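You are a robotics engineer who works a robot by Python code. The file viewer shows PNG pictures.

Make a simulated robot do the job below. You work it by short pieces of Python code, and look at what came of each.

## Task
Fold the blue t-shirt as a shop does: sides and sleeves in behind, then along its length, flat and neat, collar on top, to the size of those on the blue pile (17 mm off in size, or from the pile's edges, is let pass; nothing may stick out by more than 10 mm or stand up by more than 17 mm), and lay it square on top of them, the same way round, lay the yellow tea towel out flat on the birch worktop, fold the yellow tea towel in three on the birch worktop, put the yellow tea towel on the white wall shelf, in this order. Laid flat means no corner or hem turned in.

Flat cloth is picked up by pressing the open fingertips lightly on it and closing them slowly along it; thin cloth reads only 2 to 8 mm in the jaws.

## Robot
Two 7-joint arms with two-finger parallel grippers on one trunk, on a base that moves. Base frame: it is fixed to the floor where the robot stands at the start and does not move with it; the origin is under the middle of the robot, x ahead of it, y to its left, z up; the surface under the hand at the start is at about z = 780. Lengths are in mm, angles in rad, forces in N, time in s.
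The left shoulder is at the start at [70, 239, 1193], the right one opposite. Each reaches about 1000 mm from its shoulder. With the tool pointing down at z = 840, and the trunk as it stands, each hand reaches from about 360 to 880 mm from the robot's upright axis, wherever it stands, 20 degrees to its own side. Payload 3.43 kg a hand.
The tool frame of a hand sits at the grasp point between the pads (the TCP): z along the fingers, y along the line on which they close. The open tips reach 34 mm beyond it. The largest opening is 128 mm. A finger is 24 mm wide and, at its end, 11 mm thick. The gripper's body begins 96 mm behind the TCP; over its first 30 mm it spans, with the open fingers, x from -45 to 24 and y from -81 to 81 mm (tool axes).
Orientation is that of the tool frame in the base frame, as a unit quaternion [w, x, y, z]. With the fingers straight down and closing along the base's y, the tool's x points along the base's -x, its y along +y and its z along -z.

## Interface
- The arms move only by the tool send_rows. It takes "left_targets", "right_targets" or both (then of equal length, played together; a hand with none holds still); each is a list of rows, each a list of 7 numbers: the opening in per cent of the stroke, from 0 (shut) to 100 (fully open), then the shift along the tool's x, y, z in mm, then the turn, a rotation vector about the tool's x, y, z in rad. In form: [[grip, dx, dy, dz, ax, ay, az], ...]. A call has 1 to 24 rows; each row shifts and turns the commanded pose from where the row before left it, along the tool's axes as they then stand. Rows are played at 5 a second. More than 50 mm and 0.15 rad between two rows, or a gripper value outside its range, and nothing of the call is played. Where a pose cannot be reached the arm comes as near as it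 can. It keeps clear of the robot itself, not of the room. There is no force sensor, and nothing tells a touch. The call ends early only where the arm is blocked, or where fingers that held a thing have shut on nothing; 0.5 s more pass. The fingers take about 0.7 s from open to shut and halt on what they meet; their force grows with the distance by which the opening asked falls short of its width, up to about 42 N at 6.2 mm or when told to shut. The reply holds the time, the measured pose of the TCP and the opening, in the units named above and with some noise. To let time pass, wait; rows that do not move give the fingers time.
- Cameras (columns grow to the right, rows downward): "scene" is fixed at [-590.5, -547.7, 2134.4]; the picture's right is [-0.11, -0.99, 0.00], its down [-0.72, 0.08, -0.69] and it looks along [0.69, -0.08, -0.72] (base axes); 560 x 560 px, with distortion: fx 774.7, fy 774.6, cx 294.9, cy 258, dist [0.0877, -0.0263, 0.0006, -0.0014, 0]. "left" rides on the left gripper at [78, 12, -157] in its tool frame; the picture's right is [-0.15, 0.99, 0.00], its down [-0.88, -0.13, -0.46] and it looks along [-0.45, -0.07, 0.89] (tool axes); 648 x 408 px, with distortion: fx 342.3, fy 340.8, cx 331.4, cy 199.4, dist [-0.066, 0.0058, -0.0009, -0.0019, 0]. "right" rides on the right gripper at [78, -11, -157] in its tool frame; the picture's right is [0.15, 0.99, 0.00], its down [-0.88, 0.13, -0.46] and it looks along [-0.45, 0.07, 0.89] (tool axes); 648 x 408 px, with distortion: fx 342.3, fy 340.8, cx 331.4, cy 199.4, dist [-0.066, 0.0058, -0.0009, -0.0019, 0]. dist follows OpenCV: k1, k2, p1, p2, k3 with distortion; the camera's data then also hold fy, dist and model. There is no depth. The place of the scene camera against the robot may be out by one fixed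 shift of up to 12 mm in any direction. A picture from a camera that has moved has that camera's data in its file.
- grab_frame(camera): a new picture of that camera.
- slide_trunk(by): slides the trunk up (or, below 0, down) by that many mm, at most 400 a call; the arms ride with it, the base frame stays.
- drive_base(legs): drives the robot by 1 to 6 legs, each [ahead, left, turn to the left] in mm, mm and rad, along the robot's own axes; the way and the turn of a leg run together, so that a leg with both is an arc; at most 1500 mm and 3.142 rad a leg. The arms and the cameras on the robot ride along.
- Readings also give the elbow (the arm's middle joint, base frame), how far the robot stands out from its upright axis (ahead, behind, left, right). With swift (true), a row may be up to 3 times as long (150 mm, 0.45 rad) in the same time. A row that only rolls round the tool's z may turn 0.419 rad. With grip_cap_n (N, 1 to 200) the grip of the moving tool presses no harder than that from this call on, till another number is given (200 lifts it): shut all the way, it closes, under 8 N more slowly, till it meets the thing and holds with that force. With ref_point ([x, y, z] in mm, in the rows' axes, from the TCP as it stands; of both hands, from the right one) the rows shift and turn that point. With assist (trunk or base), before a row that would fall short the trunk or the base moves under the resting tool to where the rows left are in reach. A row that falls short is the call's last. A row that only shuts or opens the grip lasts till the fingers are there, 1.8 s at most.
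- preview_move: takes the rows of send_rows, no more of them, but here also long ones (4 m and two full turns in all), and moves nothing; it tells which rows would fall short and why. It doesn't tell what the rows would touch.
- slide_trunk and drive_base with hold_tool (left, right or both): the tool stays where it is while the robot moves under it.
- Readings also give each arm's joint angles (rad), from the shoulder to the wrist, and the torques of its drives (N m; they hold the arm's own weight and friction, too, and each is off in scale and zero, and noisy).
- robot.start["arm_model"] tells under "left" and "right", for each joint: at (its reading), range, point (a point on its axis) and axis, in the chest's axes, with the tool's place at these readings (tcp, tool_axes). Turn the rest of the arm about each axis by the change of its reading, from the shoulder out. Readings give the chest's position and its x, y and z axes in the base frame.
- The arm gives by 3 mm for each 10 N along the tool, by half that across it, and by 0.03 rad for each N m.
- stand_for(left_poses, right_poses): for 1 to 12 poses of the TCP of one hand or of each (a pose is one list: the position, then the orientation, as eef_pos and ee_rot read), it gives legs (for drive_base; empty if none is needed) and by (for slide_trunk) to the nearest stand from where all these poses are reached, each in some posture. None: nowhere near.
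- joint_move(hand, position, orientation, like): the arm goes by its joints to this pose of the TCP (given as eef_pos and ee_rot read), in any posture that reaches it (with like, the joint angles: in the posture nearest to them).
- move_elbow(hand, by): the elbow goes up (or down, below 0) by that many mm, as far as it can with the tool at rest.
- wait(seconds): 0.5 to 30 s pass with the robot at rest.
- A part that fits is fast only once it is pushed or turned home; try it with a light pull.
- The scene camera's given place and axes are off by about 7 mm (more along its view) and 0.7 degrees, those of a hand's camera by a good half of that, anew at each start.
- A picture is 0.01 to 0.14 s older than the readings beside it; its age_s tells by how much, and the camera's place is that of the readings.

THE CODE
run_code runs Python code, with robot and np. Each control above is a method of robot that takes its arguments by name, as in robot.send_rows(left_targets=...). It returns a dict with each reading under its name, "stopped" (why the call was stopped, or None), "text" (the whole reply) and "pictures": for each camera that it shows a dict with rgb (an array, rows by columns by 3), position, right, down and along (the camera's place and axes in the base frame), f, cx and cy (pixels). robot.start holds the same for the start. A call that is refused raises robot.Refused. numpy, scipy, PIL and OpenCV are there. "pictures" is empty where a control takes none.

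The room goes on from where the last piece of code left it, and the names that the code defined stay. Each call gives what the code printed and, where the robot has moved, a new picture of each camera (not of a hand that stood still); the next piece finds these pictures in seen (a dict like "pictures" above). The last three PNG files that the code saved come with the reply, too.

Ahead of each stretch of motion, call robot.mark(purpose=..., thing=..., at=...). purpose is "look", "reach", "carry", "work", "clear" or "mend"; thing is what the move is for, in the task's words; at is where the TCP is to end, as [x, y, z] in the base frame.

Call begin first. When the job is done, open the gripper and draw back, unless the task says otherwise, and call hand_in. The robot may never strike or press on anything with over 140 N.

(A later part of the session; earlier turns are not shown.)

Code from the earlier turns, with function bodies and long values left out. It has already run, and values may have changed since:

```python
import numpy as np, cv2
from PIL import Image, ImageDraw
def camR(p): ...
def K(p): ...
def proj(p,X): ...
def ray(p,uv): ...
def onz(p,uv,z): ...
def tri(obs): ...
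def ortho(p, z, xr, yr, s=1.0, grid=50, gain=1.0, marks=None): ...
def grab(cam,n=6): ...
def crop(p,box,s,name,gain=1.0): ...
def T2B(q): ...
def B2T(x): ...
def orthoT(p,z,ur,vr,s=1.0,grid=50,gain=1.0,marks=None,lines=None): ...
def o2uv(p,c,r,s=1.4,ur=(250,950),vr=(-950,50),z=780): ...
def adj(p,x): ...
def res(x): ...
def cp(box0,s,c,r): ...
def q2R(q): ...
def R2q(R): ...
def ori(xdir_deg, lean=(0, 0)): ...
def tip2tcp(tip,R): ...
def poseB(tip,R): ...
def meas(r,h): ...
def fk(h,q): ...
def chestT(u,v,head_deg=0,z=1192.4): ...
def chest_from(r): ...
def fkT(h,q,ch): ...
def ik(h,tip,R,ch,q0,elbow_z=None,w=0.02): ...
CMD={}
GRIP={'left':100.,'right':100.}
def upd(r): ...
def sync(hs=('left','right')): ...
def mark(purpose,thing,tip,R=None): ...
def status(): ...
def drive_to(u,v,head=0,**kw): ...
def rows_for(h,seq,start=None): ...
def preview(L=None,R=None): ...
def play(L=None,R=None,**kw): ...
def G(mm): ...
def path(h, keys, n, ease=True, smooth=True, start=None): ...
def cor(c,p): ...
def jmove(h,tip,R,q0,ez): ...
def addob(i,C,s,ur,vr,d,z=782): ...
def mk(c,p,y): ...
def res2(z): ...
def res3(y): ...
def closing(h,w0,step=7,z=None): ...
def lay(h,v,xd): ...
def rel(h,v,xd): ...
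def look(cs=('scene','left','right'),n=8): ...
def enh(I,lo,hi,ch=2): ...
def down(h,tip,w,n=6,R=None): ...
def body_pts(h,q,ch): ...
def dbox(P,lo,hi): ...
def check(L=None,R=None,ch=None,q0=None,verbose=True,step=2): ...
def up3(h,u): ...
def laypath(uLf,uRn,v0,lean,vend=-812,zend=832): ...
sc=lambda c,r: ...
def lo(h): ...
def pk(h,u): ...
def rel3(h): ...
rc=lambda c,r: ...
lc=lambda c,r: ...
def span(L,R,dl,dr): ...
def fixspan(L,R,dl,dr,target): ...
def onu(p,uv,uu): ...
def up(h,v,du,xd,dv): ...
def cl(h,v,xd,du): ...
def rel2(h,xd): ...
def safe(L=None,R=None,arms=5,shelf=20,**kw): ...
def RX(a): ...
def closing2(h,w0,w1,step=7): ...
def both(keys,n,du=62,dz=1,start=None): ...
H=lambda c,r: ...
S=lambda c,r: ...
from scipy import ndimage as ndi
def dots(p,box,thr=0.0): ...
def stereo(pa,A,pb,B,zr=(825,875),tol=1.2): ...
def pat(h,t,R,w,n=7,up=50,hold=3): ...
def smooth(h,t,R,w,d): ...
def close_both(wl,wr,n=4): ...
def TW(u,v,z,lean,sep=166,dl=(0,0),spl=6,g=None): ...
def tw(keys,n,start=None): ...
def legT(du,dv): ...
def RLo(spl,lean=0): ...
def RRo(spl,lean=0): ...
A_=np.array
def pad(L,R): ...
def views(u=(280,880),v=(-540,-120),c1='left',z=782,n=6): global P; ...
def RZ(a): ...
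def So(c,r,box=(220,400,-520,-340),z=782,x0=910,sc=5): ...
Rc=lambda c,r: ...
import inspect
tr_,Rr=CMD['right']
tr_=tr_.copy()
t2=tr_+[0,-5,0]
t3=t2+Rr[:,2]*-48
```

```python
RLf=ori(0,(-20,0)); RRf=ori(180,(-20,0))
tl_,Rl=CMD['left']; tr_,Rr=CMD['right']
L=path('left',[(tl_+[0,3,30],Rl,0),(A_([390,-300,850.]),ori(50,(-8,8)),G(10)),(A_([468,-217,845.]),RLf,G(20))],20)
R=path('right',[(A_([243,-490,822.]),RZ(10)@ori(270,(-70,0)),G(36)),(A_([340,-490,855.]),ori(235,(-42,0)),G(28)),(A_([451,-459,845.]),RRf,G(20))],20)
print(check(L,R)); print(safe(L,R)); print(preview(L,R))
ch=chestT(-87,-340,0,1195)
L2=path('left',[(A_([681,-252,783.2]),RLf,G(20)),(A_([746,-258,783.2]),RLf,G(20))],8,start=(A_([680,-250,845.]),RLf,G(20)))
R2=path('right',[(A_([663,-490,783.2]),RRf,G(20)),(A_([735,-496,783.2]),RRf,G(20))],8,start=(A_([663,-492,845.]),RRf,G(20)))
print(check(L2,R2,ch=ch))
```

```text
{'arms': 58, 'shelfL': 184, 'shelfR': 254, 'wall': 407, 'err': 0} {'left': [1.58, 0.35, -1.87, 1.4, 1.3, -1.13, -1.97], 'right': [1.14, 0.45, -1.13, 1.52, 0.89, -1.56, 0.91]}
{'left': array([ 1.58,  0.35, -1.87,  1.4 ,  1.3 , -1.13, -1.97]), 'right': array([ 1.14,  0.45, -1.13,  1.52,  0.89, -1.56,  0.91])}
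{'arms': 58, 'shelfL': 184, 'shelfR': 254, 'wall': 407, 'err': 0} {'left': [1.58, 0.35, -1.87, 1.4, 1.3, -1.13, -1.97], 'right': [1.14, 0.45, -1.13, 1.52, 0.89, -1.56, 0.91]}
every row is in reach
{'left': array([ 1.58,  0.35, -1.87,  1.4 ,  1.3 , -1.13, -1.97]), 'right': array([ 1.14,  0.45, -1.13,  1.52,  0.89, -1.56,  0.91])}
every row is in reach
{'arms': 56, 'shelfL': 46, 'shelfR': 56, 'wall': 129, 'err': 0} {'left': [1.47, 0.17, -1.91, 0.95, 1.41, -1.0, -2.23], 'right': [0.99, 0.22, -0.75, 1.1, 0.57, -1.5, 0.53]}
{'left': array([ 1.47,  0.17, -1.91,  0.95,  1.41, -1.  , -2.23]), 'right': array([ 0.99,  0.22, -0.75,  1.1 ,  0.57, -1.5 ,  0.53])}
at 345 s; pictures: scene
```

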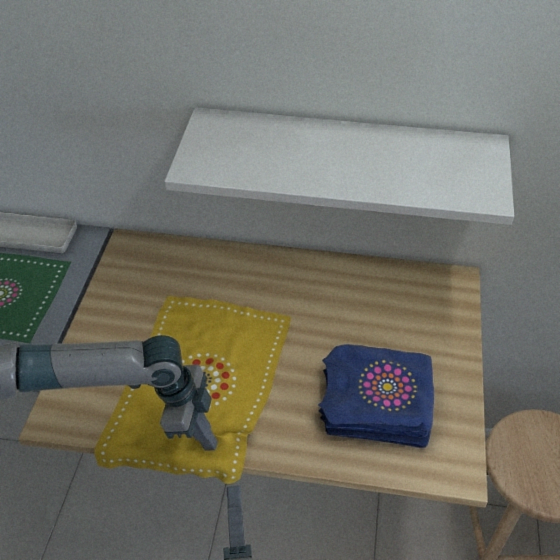

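```python
L=path('left',[(tl_+[0,3,30],Rl,0),(A_([390,-300,845.]),ori(50,(-8,8)),G(10)),(A_([468,-217,825.]),RLf,G(20))],18)
R=path('right',[(A_([243,-490,822.]),RZ(10)@ori(270,(-70,0)),G(36)),(A_([340,-490,852.]),ori(235,(-42,0)),G(28)),(A_([451,-459,825.]),RRf,G(20))],18)
safe(L,R)
mark('reach','yellow tea towel',A_([681,-252,783.2]),RLf)
play(L,R); status()
drive_to(-87,-340,0); sync(); status()
views((230,800),(-560,-130),'left',782,4)
```

```text
{'arms': 58, 'shelfL': 192, 'shelfR': 258, 'wall': 407, 'err': 0} {'left': [1.56, 0.34, -1.88, 1.39, 1.28, -1.1, -1.97], 'right': [1.12, 0.45, -1.14, 1.51, 0.87, -1.53, 0.91]}
every row is in reach
left: tip [ 467.4 -216.6  825.8] open 19.0 q [1.567, 0.349, -1.885, 1.419, 1.269, -1.108, -1.941] elbow [ 185.   48. 1185.] err [-0.6  0.4  0.8] [ 0.1 -0.1  0.3]
right: tip [ 450.9 -458.6  825.3] open 19.5 q [1.112, 0.452, -1.129, 1.529, 0.859, -1.553, 0.916] elbow [ 133. -709. 1032.] err [-0.1  0.4  0.3] [-0.2  0.2 -0. ]
base [-299.  -307.1] -0.2 chest z 1196.2 t 349.5
left: tip [ 681.1 -245.9  826.2] open 19.0 q [1.567, 0.349, -1.885, 1.417, 1.269, -1.108, -1.941] elbow [ 398.   16. 1185.] err [0. 0. 0.] [0. 0. 0.]
right: tip [ 665.6 -488.2  825.7] open 19.5 q [1.11, 0.452, -1.131, 1.531, 0.857, -1.552, 0.916] elbow [ 349. -741. 1032.] err [0. 0. 0.] [0. 0. 0.]
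base [ -79.2 -340.1] 0.32 chest z 1196.2 t 352.1
at 352 s; pictures: scene, right, left, a.png, b.png, c.png
```

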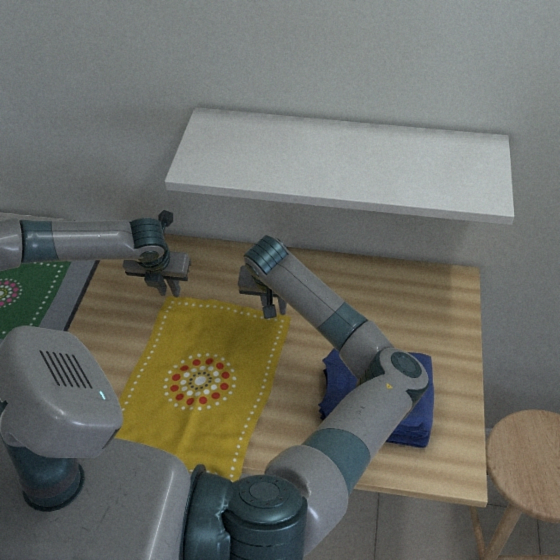

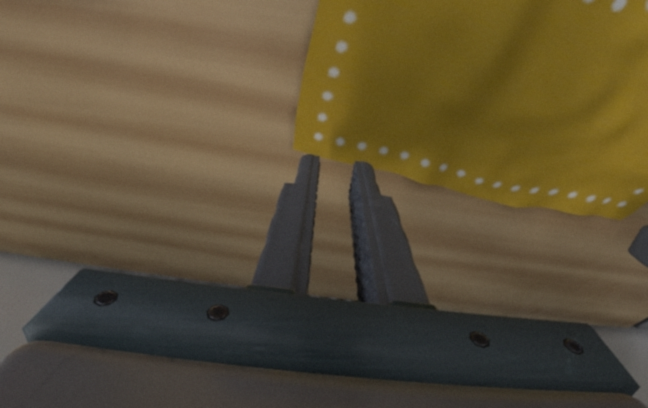

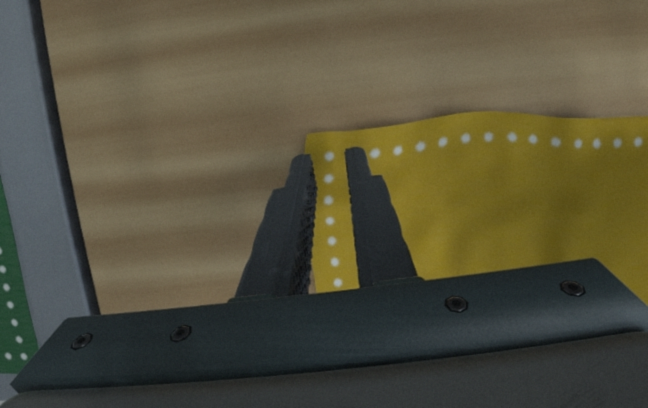

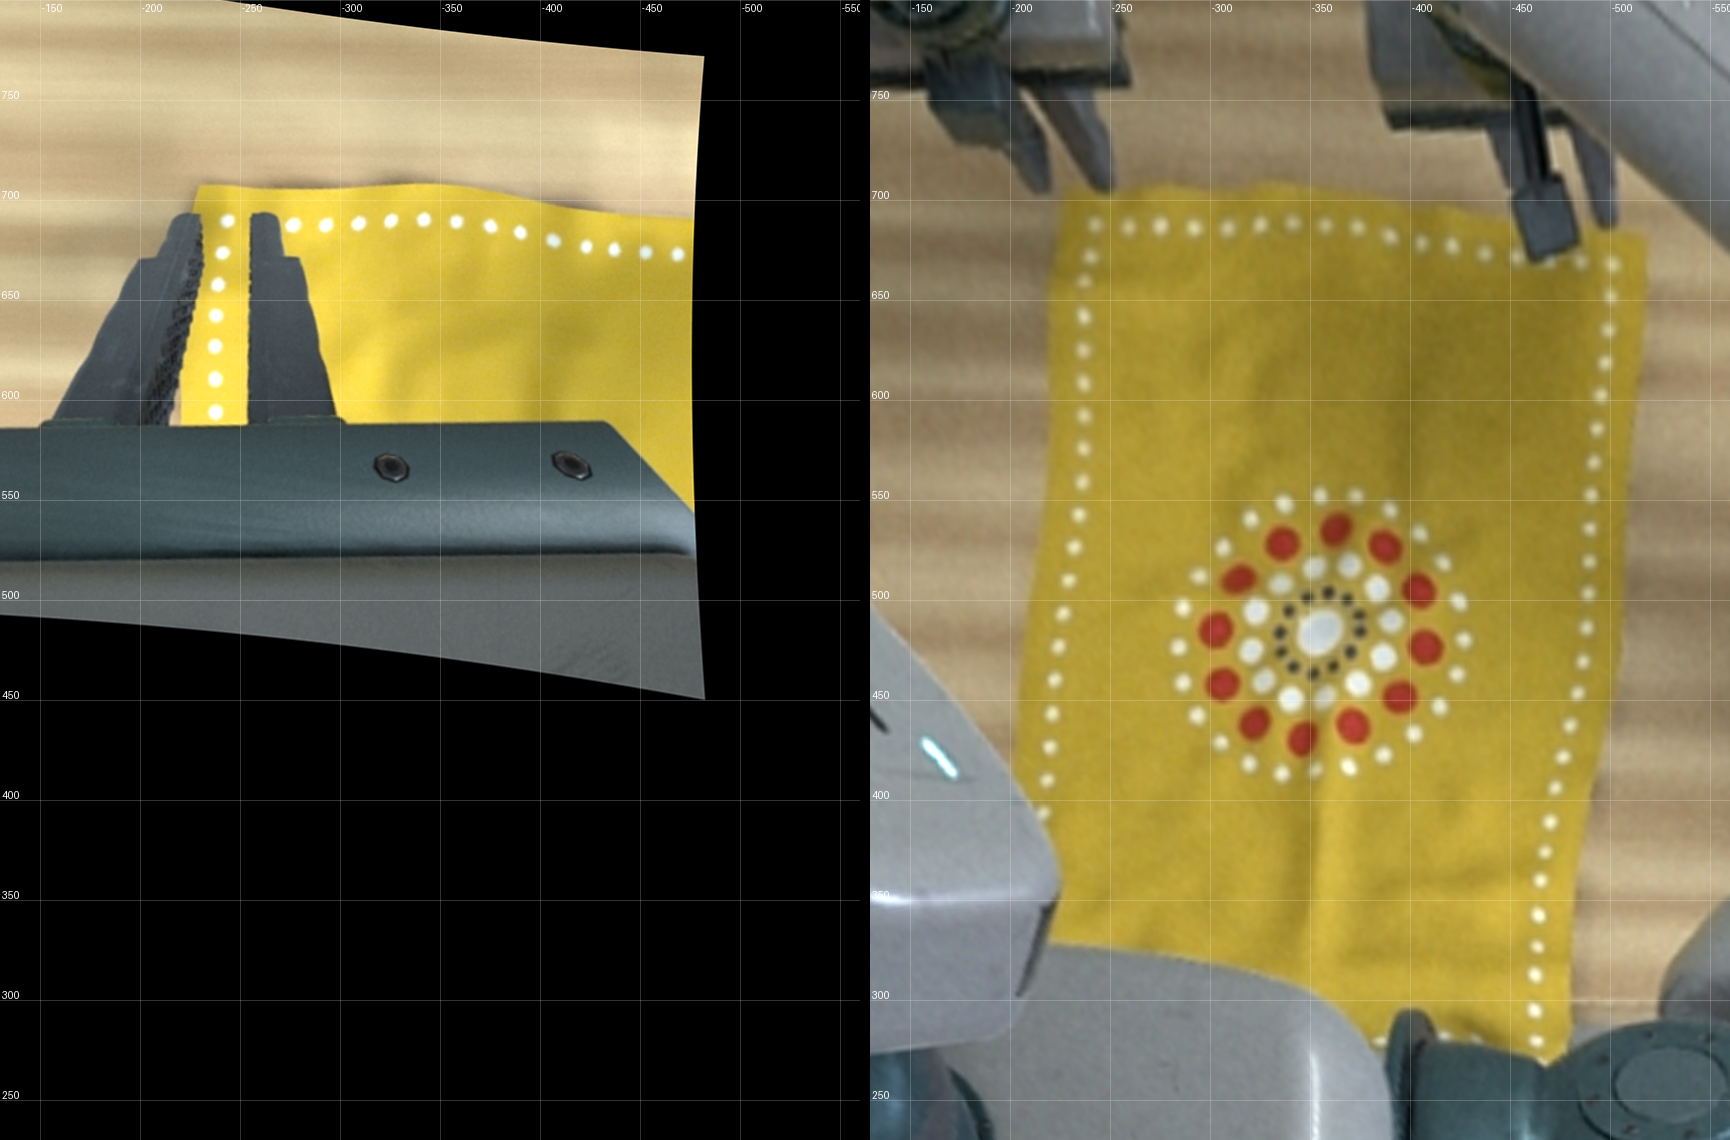

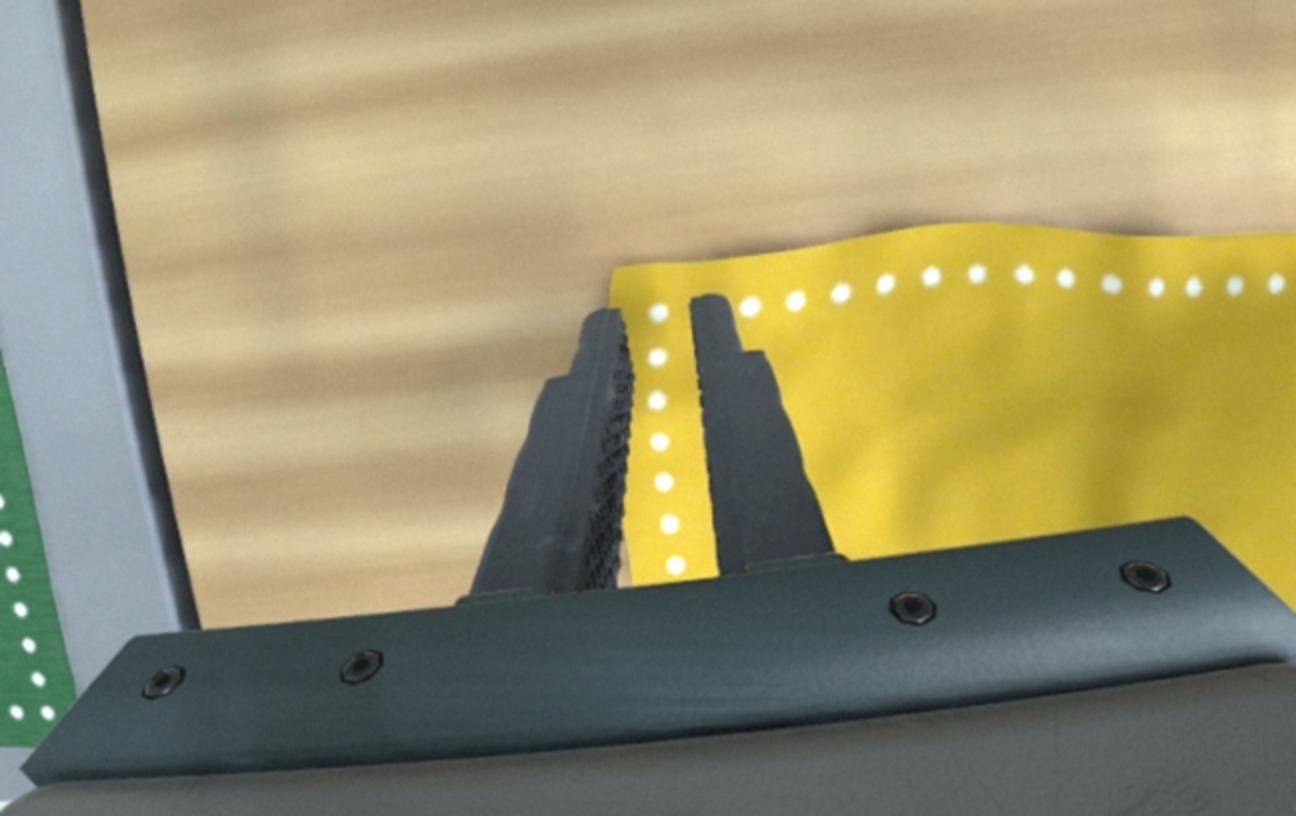

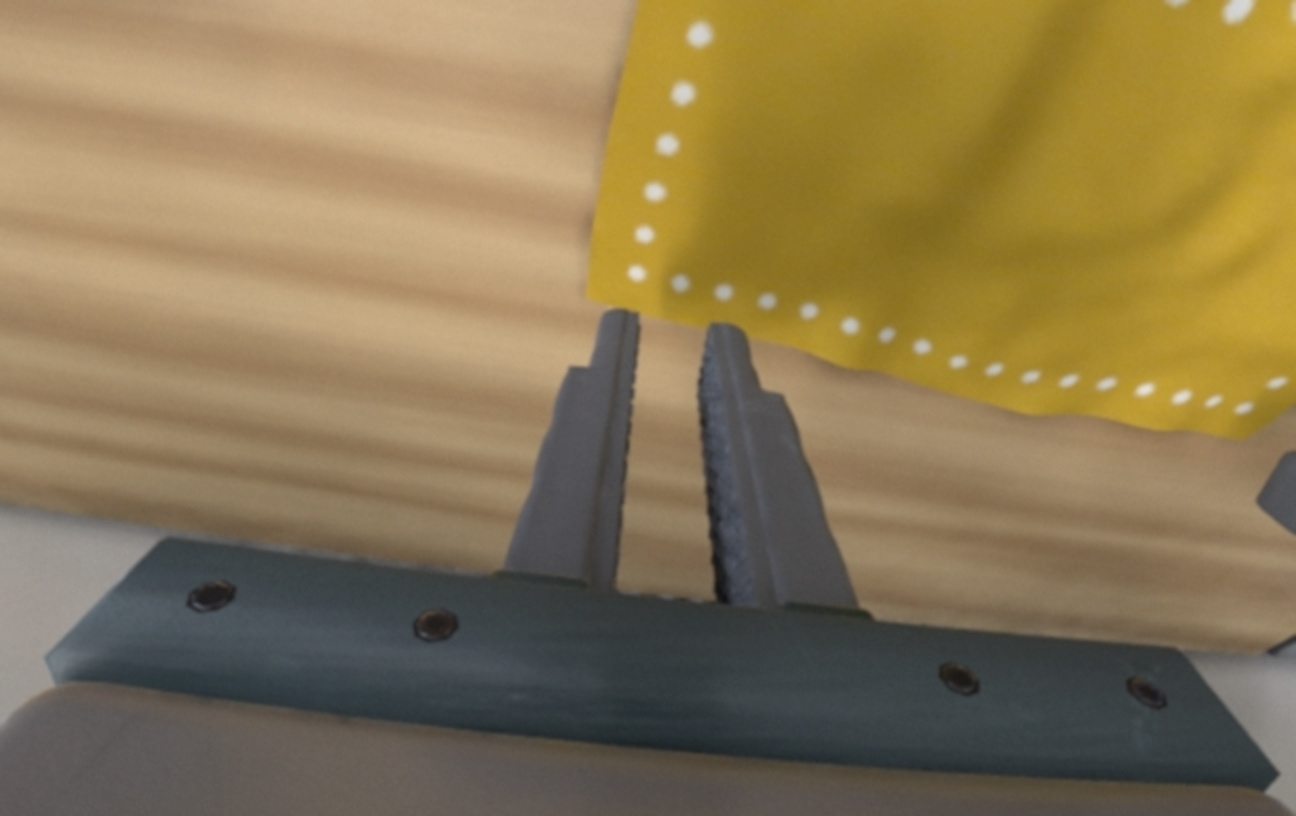

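```python
a0=A_([690,-260,783.2]); b0=A_([675,-485,783.2])
a1=a0+[60,-1,0]; b1=b0+[69,-4,0]
L=path('left',[(a0+[0,0,12],RLf,G(20)),(a0+[0,0,4],RLf,G(20))],3)+[(a0,RLf,G(20))]*2
R=path('right',[(b0+[0,0,12],RRf,G(20)),(b0+[0,0,4],RRf,G(20))],3)+[(b0,RRf,G(20))]*2
L+=path('left',[(a1,RLf,G(20))],9,start=(a0,RLf,G(20))); R+=path('right',[(b1,RRf,G(20))],9,start=(b0,RRf,G(20)))
safe(L,R)
mark('work','yellow tea towel',a1,RLf)
play(L,R); status()
views((230,800),(-560,-130),'right',782,4)
```

```text
{'arms': 43, 'shelfL': 52, 'shelfR': 57, 'wall': 125, 'err': 0} {'left': [1.46, 0.18, -1.85, 0.97, 1.36, -1.03, -2.22], 'right': [1.14, 0.31, -1.14, 1.1, 0.85, -1.35, 0.71]}
every row is in reach
left: tip [ 749.3 -260.7  785.1] open 19.0 q [1.456, 0.192, -1.833, 0.998, 1.335, -1.044, -2.213] elbow [ 407.  -50. 1139.] err [-0.7  0.3  1.9] [ 0.2  0.1 -0.1]
right: tip [ 743.5 -488.3  785.7] open 19.5 q [1.136, 0.309, -1.124, 1.117, 0.838, -1.374, 0.71] elbow [ 370. -682. 1034.] err [-0.5  0.7  2.5] [-0.1  0.   0.1]
base [ -79.2 -340. ] 0.32 chest z 1196.2 t 355.5
at 355 s; pictures: scene, right, left, a.png, b.png, c.png
```

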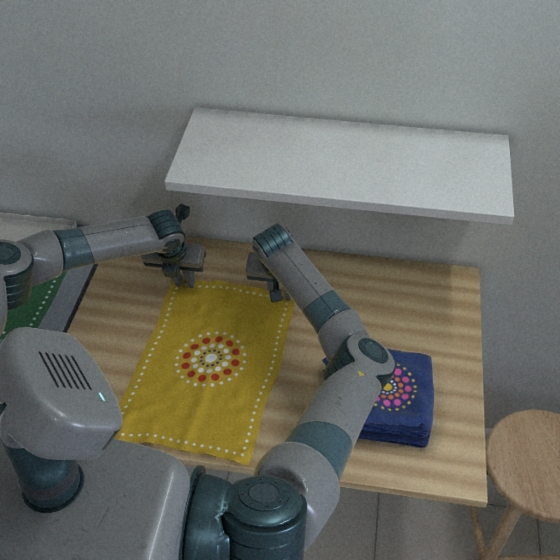

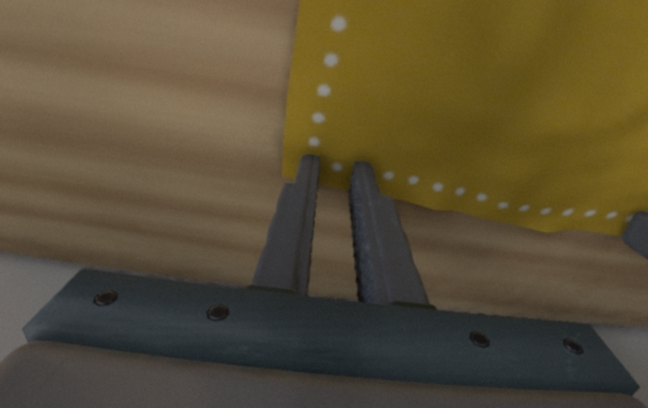

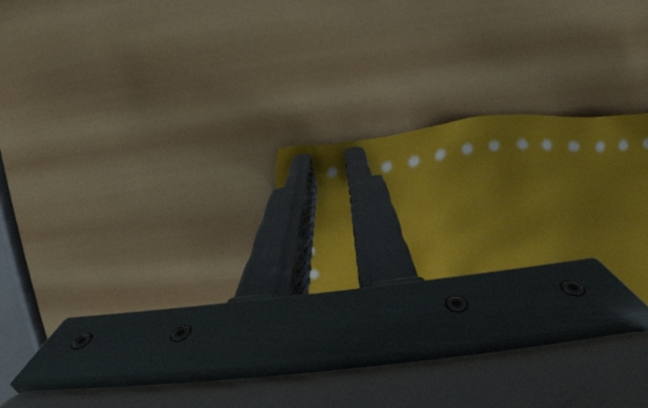

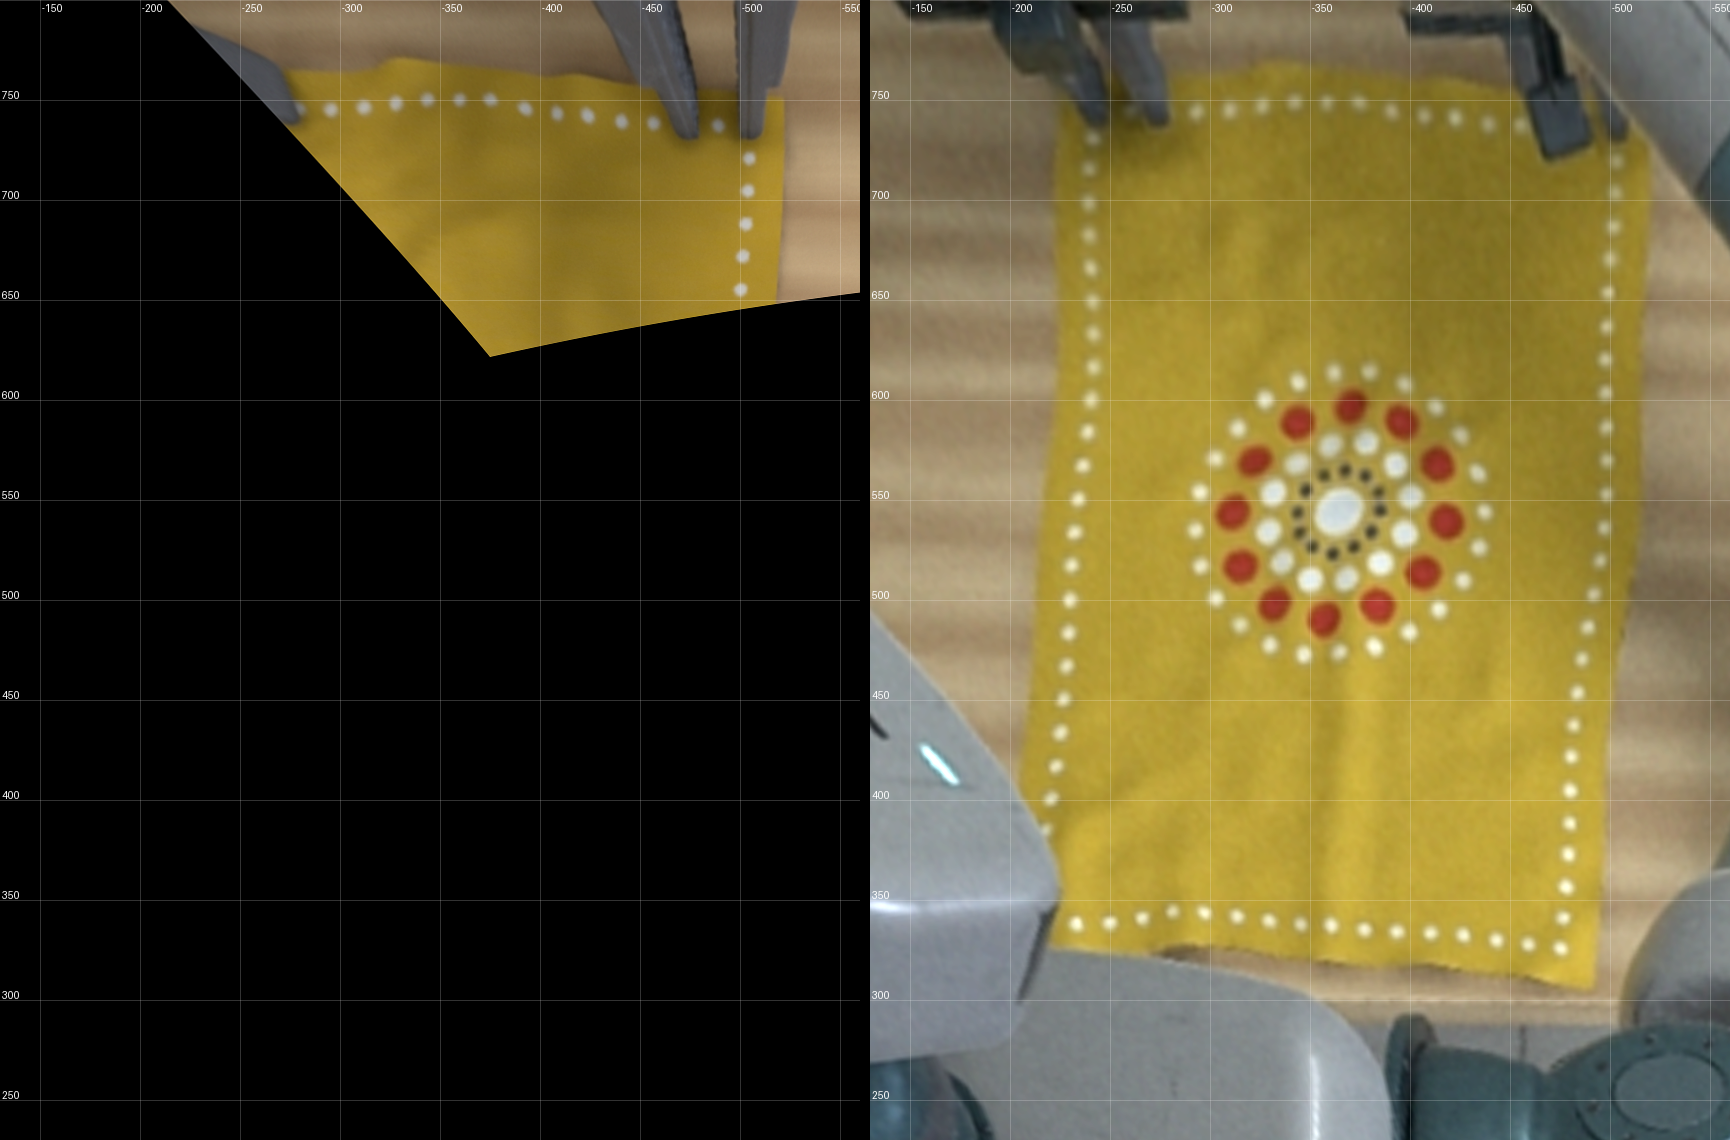

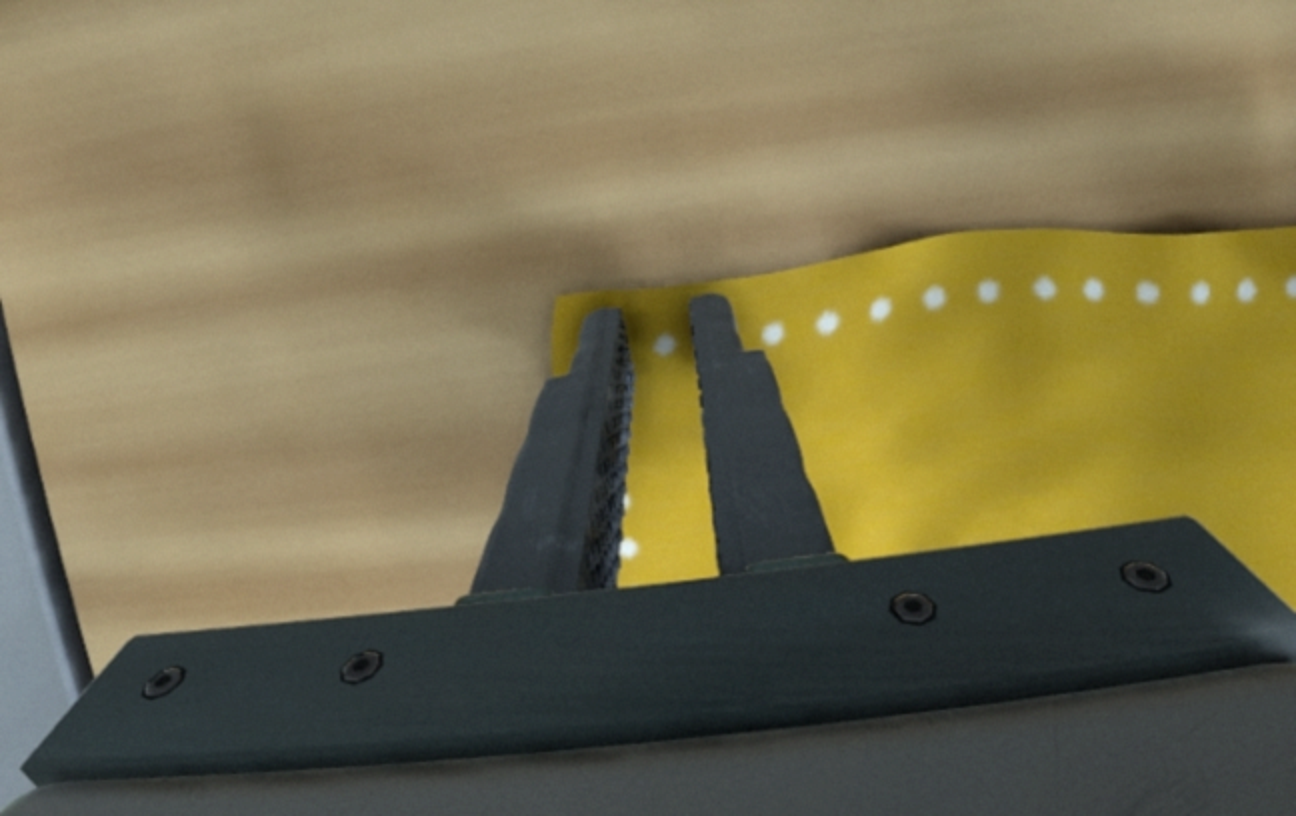

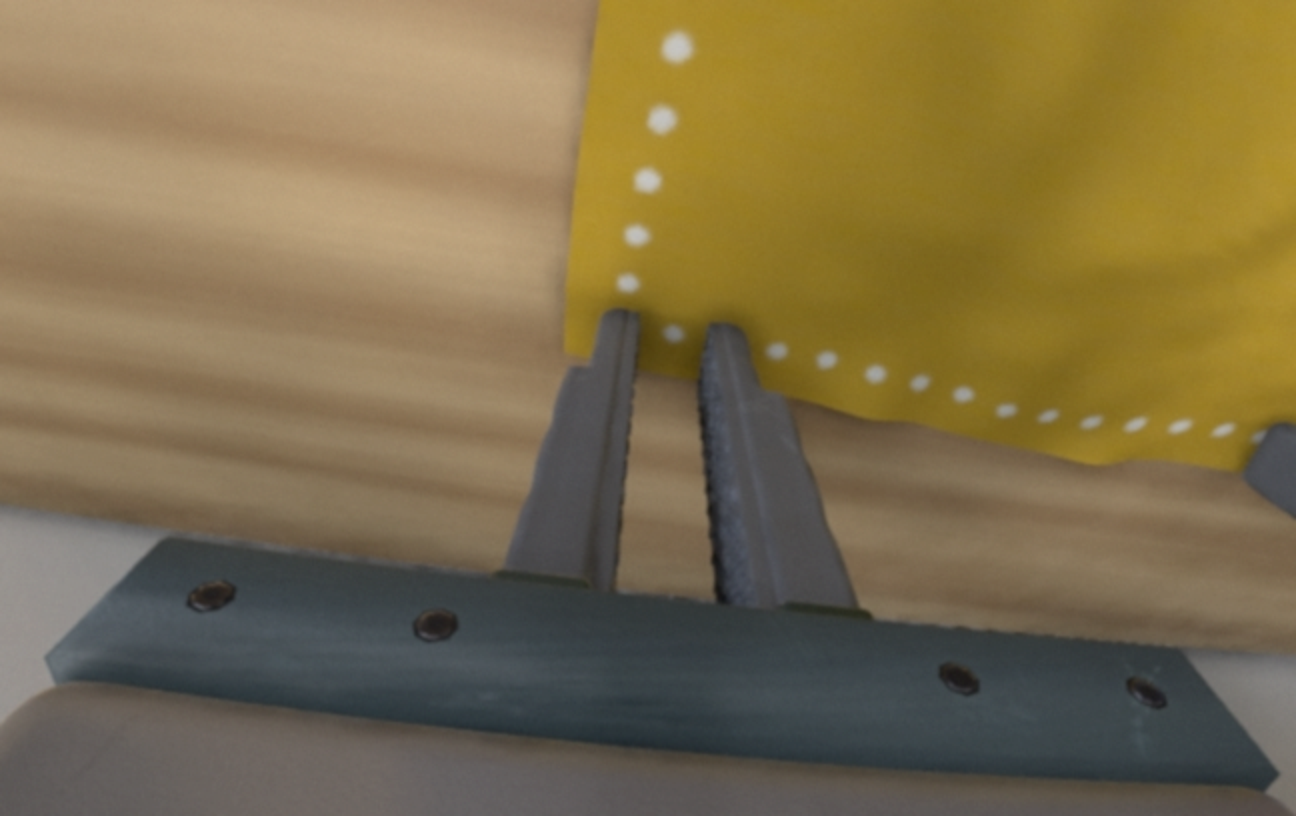

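```python
a2=a1+[18,0,0]; b2=b1+[21,-1,0]
L=path('left',[(a2,RLf,G(20))],4)+[(a2,RLf,G(20))]; R=path('right',[(b2,RRf,G(20))],4)+[(b2,RRf,G(20))]
safe(L,R)
mark('work','yellow tea towel',a2,RLf)
play(L,R); status()
# plan of the way back
PL=RZ(-4)@ori(90,(0,0)); PR=RZ(-4)@ori(270,(0,0))
L=path('left',[(a2+[-2,0,22],RLf,G(20)),(A_([640,-258,845.]),ori(35,(-18,0)),G(35)),(A_([482,-256,880.]),PL,G(52))],16)
R=path('right',[(b2+[-2,0,22],RRf,G(20)),(A_([630,-480,845.]),ori(215,(-18,0)),G(35)),(A_([470,-460,880.]),PR,G(52))],16)
safe(L,R)
views((230,800),(-560,-130),'right',782,4)
```

```text
{'arms': 47, 'shelfL': 57, 'shelfR': 56, 'wall': 107, 'err': 0} {'left': [1.43, 0.13, -1.81, 0.84, 1.38, -1.03, -2.33], 'right': [1.16, 0.26, -1.12, 0.96, 0.85, -1.32, 0.63]}
every row is in reach
left: tip [ 767.3 -260.8  785. ] open 19.0 q [1.44, 0.148, -1.81, 0.876, 1.365, -1.042, -2.304] elbow [ 409.  -69. 1133.] err [-0.7  0.2  1.8] [0.1 0.  0. ]
right: tip [ 764.5 -489.1  785.7] open 19.5 q [1.162, 0.264, -1.115, 0.993, 0.846, -1.335, 0.644] elbow [ 379. -664. 1042.] err [-0.5  0.9  2.5] [-0.1  0.   0.1]
base [ -79.2 -340. ] 0.32 chest z 1196.2 t 356.7
{'arms': 44, 'shelfL': 16, 'shelfR': 16, 'wall': 108, 'err': 0} {'left': [1.56, 0.47, -1.68, 1.83, 1.53, -1.46, -0.27], 'right': [1.25, 0.54, -1.27, 1.91, 1.35, -1.78, -0.19]}
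Traceback (most recent call last):
  File "code131", line 10, in <module>
    safe(L,R)
    ~~~~^^^^^
AssertionError: clearance
at 357 s; pictures: scene, right, left
```

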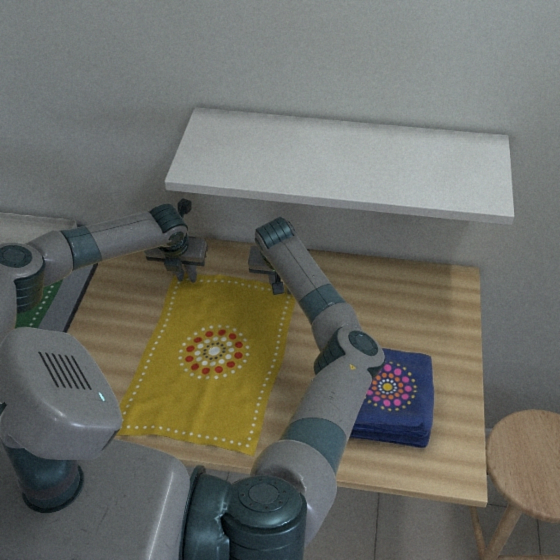

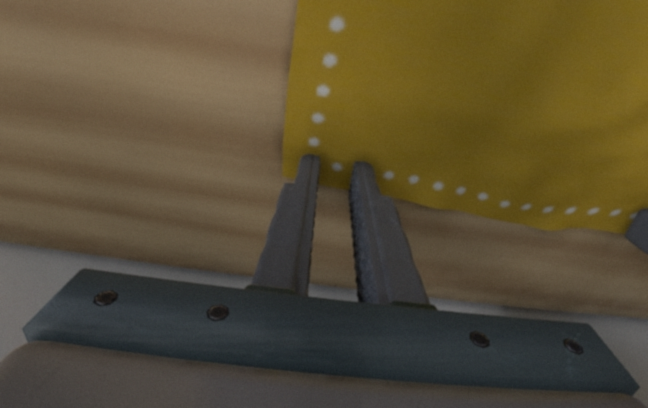

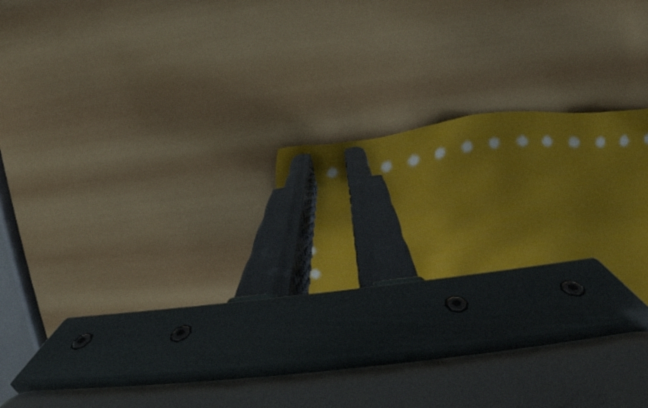

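```python
L=path('left',[(a2+[-3,0,18],RLf,G(20)),(A_([690,-258,810.]),ori(20,(-20,0)),G(28)),(A_([590,-257,828.]),ori(50,(-15,0)),G(40)),(A_([482,-256,880.]),PL,G(52))],16)
R=path('right',[(b2+[-3,0,18],RRf,G(20)),(A_([685,-485,810.]),ori(200,(-20,0)),G(28)),(A_([580,-474,828.]),ori(230,(-15,0)),G(40)),(A_([470,-460,880.]),PR,G(52))],16)
safe(L,R)
mark('reach','yellow tea towel',A_([482,-256,880.]),PL)
play(L,R); status()
P=look(n=6)
u=(280,820); v=(-560,-160)
ims=[orthoT(P[c],782,u,v,1.6,50,g) for c,g in (('left',1.7),('right',1.4),('scene',1.4))]
W=Image.new('RGB',(sum(i.width for i in ims)+20,ims[0].height)); x=0
for i in ims: W.paste(i,(x,0)); x+=i.width+10
W.save('a.png')
crop(P['left'],(0,0,648,408),2,'b.png',1.6); crop(P['right'],(0,0,648,408),2,'c.png',1.4)
```

```text
{'arms': 45, 'shelfL': 38, 'shelfR': 37, 'wall': 110, 'err': 0} {'left': [1.53, 0.47, -1.65, 1.83, 1.51, -1.49, -0.28], 'right': [1.26, 0.54, -1.29, 1.91, 1.36, -1.77, -0.19]}
every row is in reach
left: tip [ 481.7 -256.2  879.5] open 52.0 q [1.566, 0.473, -1.686, 1.852, 1.527, -1.459, -0.262] elbow [ 381.   66. 1191.] err [-0.3 -0.2 -0.5] [ 0.1 -0.1 -0. ]
right: tip [ 470.1 -459.3  879.5] open 51.0 q [1.276, 0.545, -1.299, 1.93, 1.365, -1.761, -0.166] elbow [ 355. -774. 1094.] err [ 0.1  0.7 -0.5] [ 0.1 -0.2 -0. ]
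base [ -79.2 -340. ] 0.32 chest z 1196.2 t 360.3
at 360 s; pictures: scene, right, left, a.png, b.png, c.png
```

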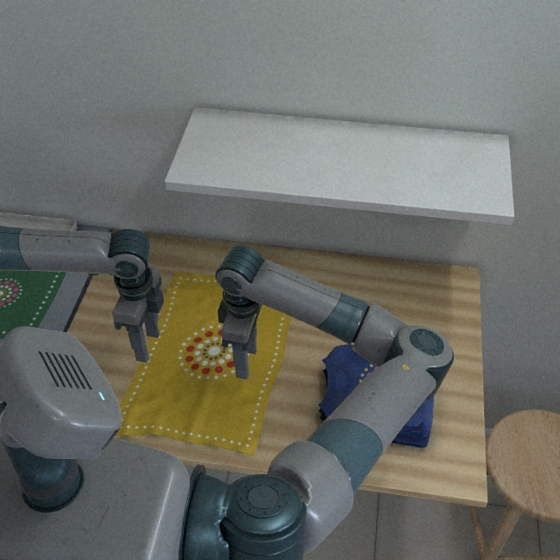

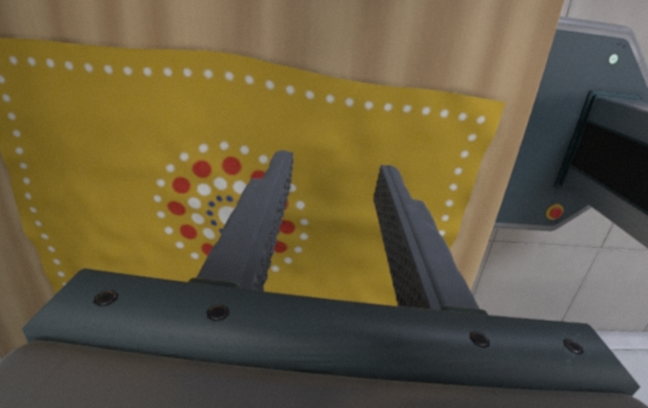

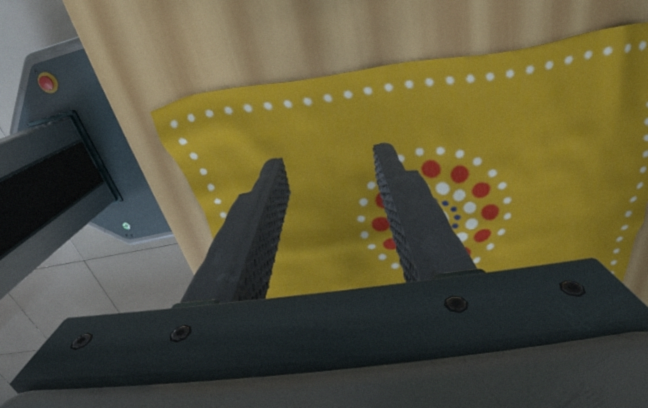

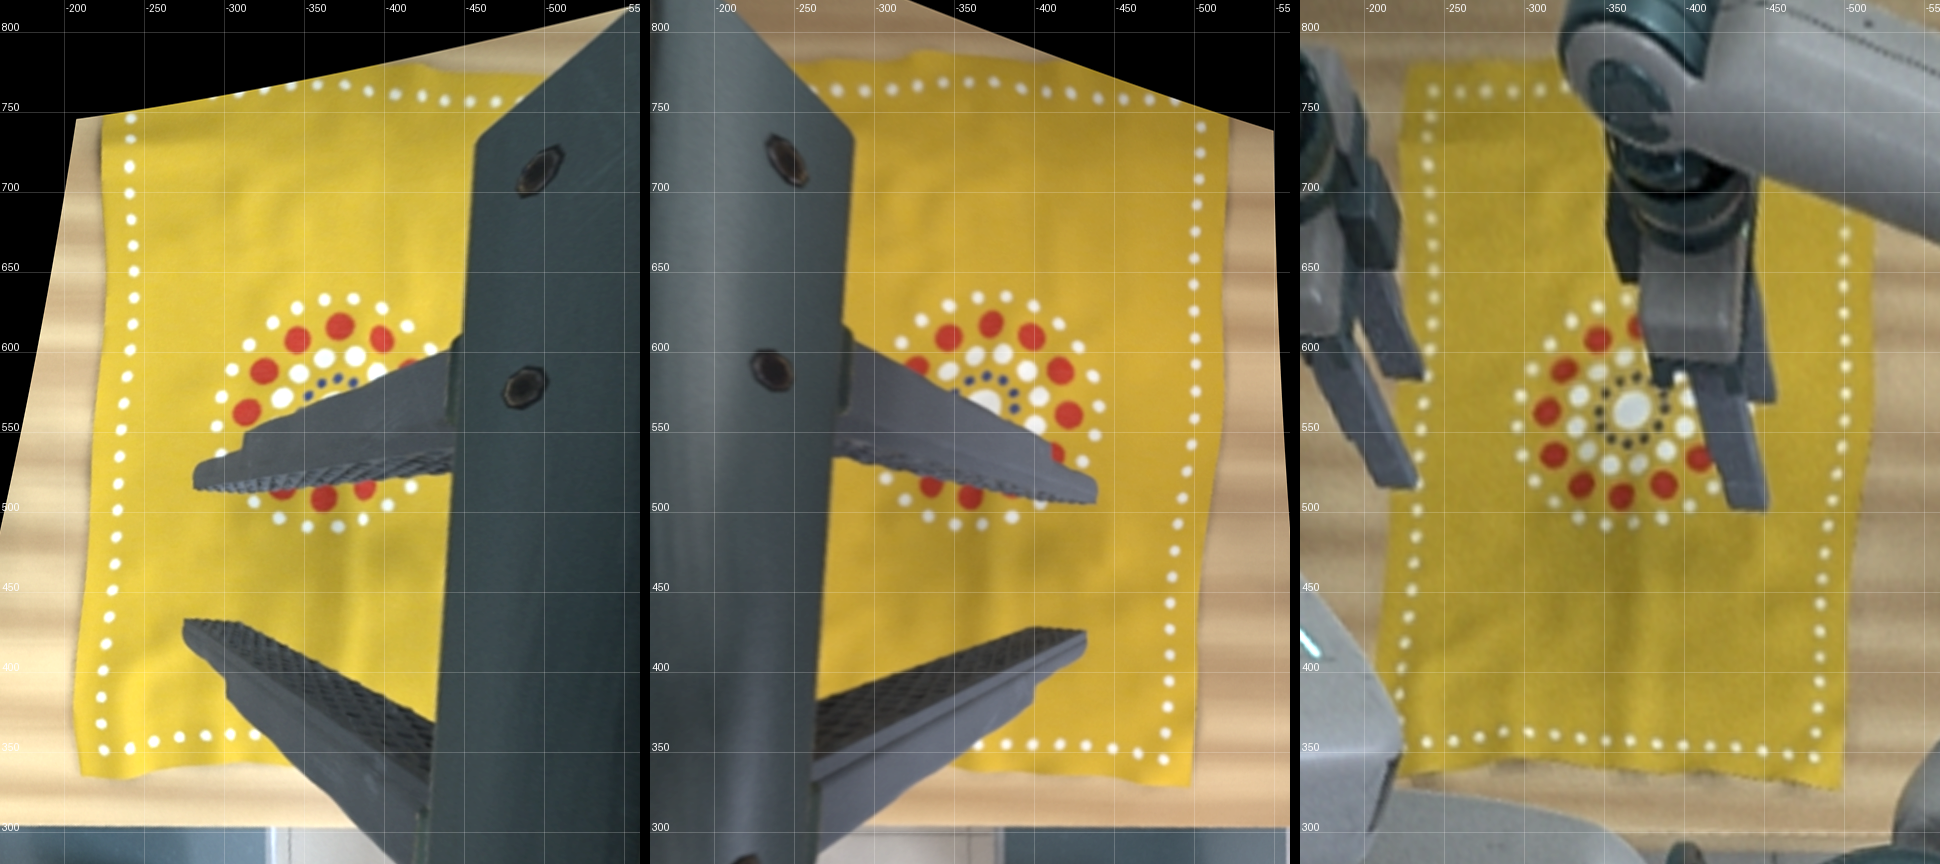

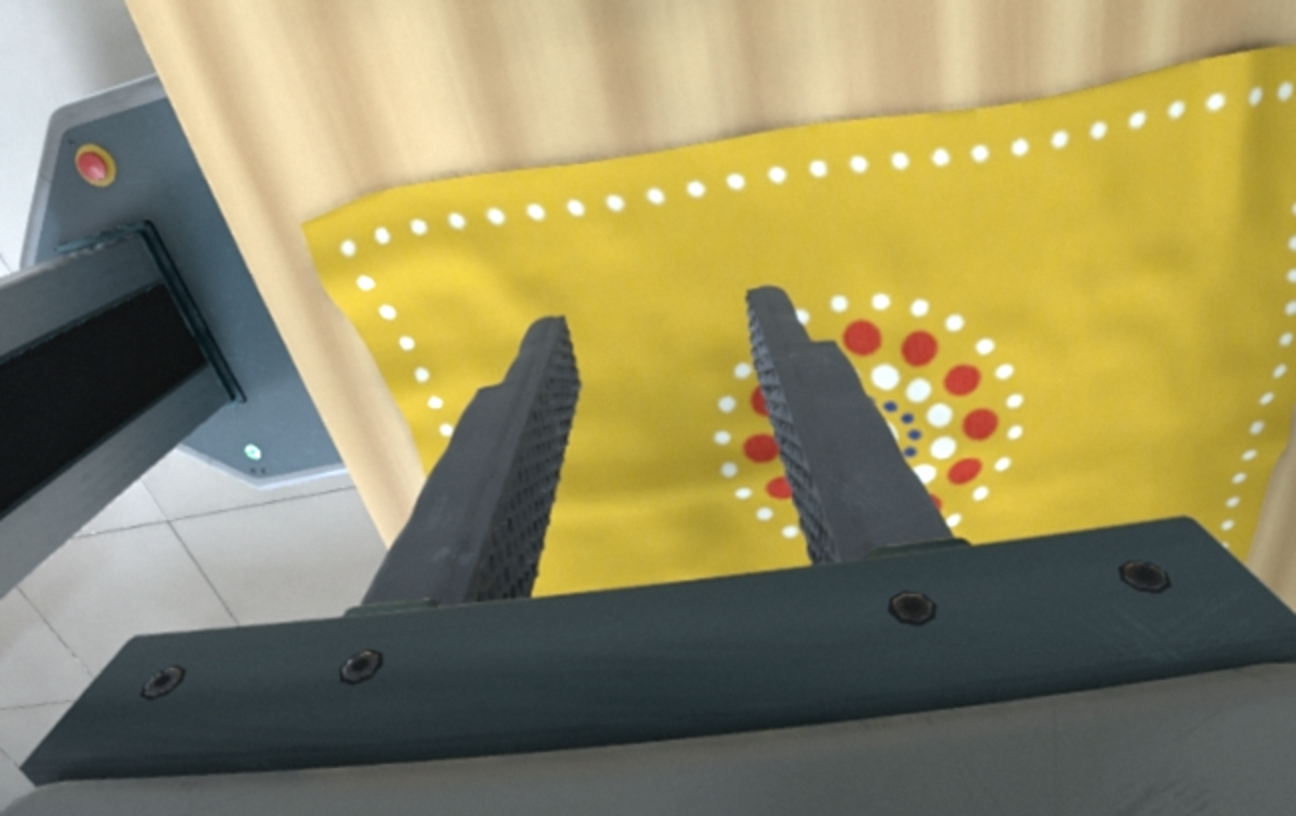

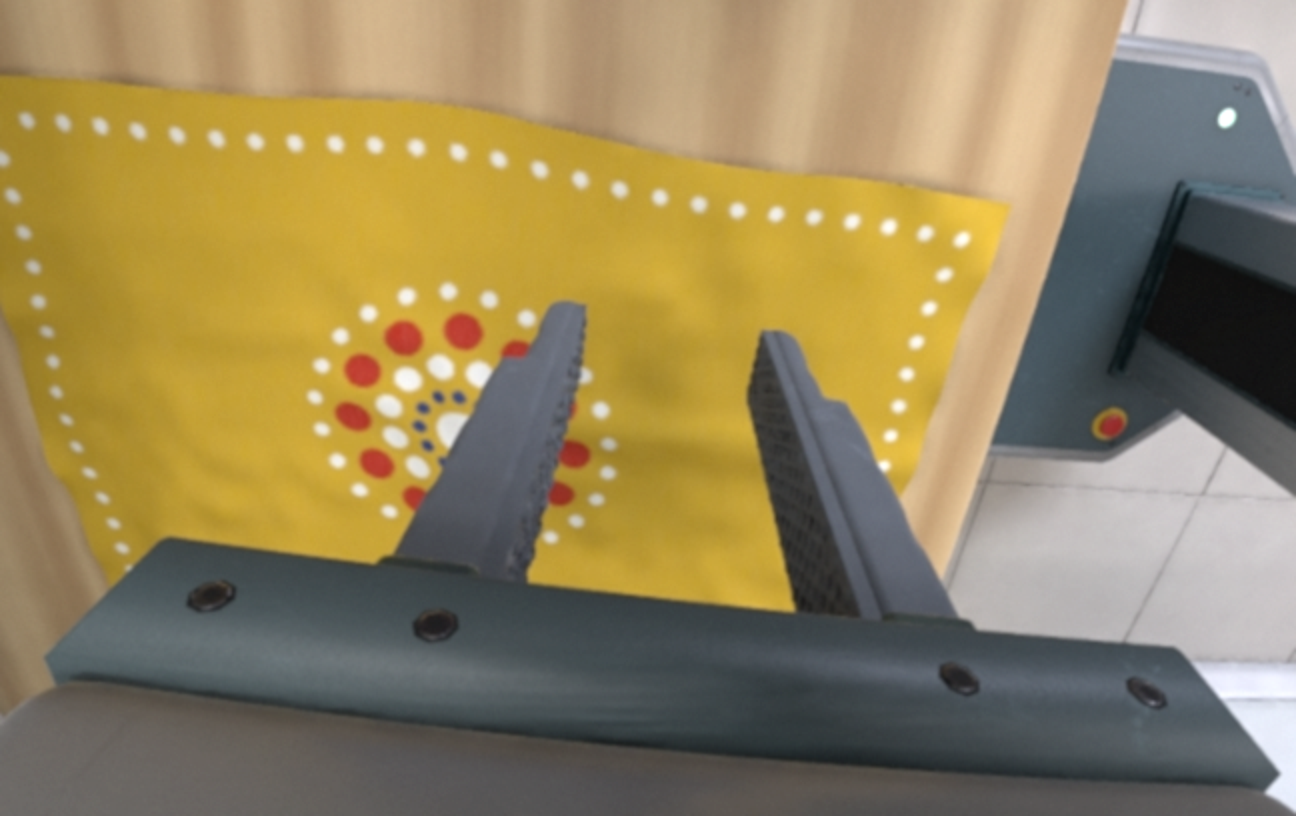

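```python
def wdots(p,amin=2,amax=200):
    im=p['rgb'].astype(float)
    ye=(im[...,0]+im[...,1])/2-im[...,2]
    ymask=ndi.binary_closing(ye/(im[...,:2].mean(-1)+1)>0.55,iterations=5)
    ymask=ndi.binary_fill_holes(ymask)
    b=im[...,2]; bg=ndi.median_filter(b,15)
    m=(b-bg)*ndi.binary_erosion(ymask,iterations=1)
    m4=cv2.resize(m,None,fx=4,fy=4,interpolation=cv2.INTER_CUBIC)
    lab,n=ndi.label(m4>25); out=[]
    for i,s in enumerate(ndi.find_objects(lab),1):
        mm=(lab[s]==i); a=mm.sum()/16
        if amin<a<amax:
            r,c=ndi.center_of_mass(m4[s]*mm); out.append(((s[1].start+c+.5)/4-.5,(s[0].start+r+.5)/4-.5,a))
    return np.array(out)
D={c:wdots(P[c]) for c in P}
Q={c:np.array([B2T(onz(P[c],d[:2],783)) for d in D[c]]) for c in P}
print({c:len(D[c]) for c in D})
def match(c1,c2,tol=6):
    out=[]
    for i,q in enumerate(Q[c1]):
        d=np.linalg.norm(Q[c2]-q,axis=1); j=d.argmin()
        if d[j]<tol:
            X,e=tri([(P[c1],D[c1][i,:2]),(P[c2],D[c2][j,:2])]); out.append(list(B2T(X))+[float(np.max(e))])
    return np.array(out)
for c1,c2 in (('left','right'),('left','scene'),('right','scene')):
    M=match(c1,c2,7.5); print(c1,c2,len(M)); print(M[np.argsort(M[:,0])].round(0).astype(int)[:,:3].tolist())
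```

```text
{'scene': 84, 'left': 60, 'right': 69}
left right 24
[[492, -351, 783], [492, -369, 785], [496, -386, 783], [497, -334, 782], [503, -401, 783], [588, -346, 782], [597, -363, 782], [598, -381, 783], [605, -427, 781], [606, -316, 781], [617, -415, 781], [619, -330, 783], [629, -399, 781], [629, -346, 781], [634, -364, 780], [635, -382, 781], [758, -471, 780], [759, -455, 780], [759, -439, 781], [760, -423, 783], [762, -408, 781], [765, -391, 781], [767, -375, 782], [767, -359, 781]]
left scene 40
[[354, -240, 786], [357, -256, 782], [360, -272, 782], [360, -318, 782], [362, -288, 784], [362, -303, 783], [386, -223, 784], [402, -224, 784], [418, -226, 783], [435, -228, 782], [451, -230, 782], [468, -231, 783], [485, -232, 782], [491, -351, 783], [491, -369, 785], [496, -386, 783], [496, -334, 782], [501, -233, 782], [505, -403, 781], [518, -234, 781], [552, -236, 782], [554, -295, 781], [568, -237, 782], [571, -335, 784], [572, -298, 783], [585, -240, 781], [586, -344, 785], [589, -305, 782], [605, -316, 781], [618, -243, 782], [618, -330, 783], [628, -346, 782], [634, -244, 782], [651, -244, 782], [667, -243, 782], [683, -242, 782], [700, -241, 782], [715, -240, 784], [731, -241, 786], [746, -242, 782]]
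right scene 42
[[346, -481, 783], [349, -465, 781], [352, -449, 781], [354, -432, 781], [354, -368, 786], [355, -416, 781], [355, -399, 782], [355, -383, 782], [362, -482, 782], [378, -483, 781], [395, -484, 782], [411, -484, 780], [427, -484, 780], [443, -485, 781], [460, -486, 780], [476, -487, 780], [492, -351, 782], [492, -369, 784], [493, -489, 780], [497, -386, 781], [498, -333, 781], [502, -404, 786], [508, -318, 780], [509, -492, 780], [521, -306, 780], [526, -495, 779], [543, -498, 779], [560, -500, 779], [577, -500, 779], [590, -343, 779], [594, -500, 778], [607, -315, 780], [611, -500, 778], [620, -329, 781], [628, -499, 777], [630, -345, 780], [645, -499, 777], [663, -499, 776], [682, -499, 773], [765, -276, 781], [765, -292, 780], [767, -309, 779]]
at 360 s; pictures: none, as the robot has not moved
```

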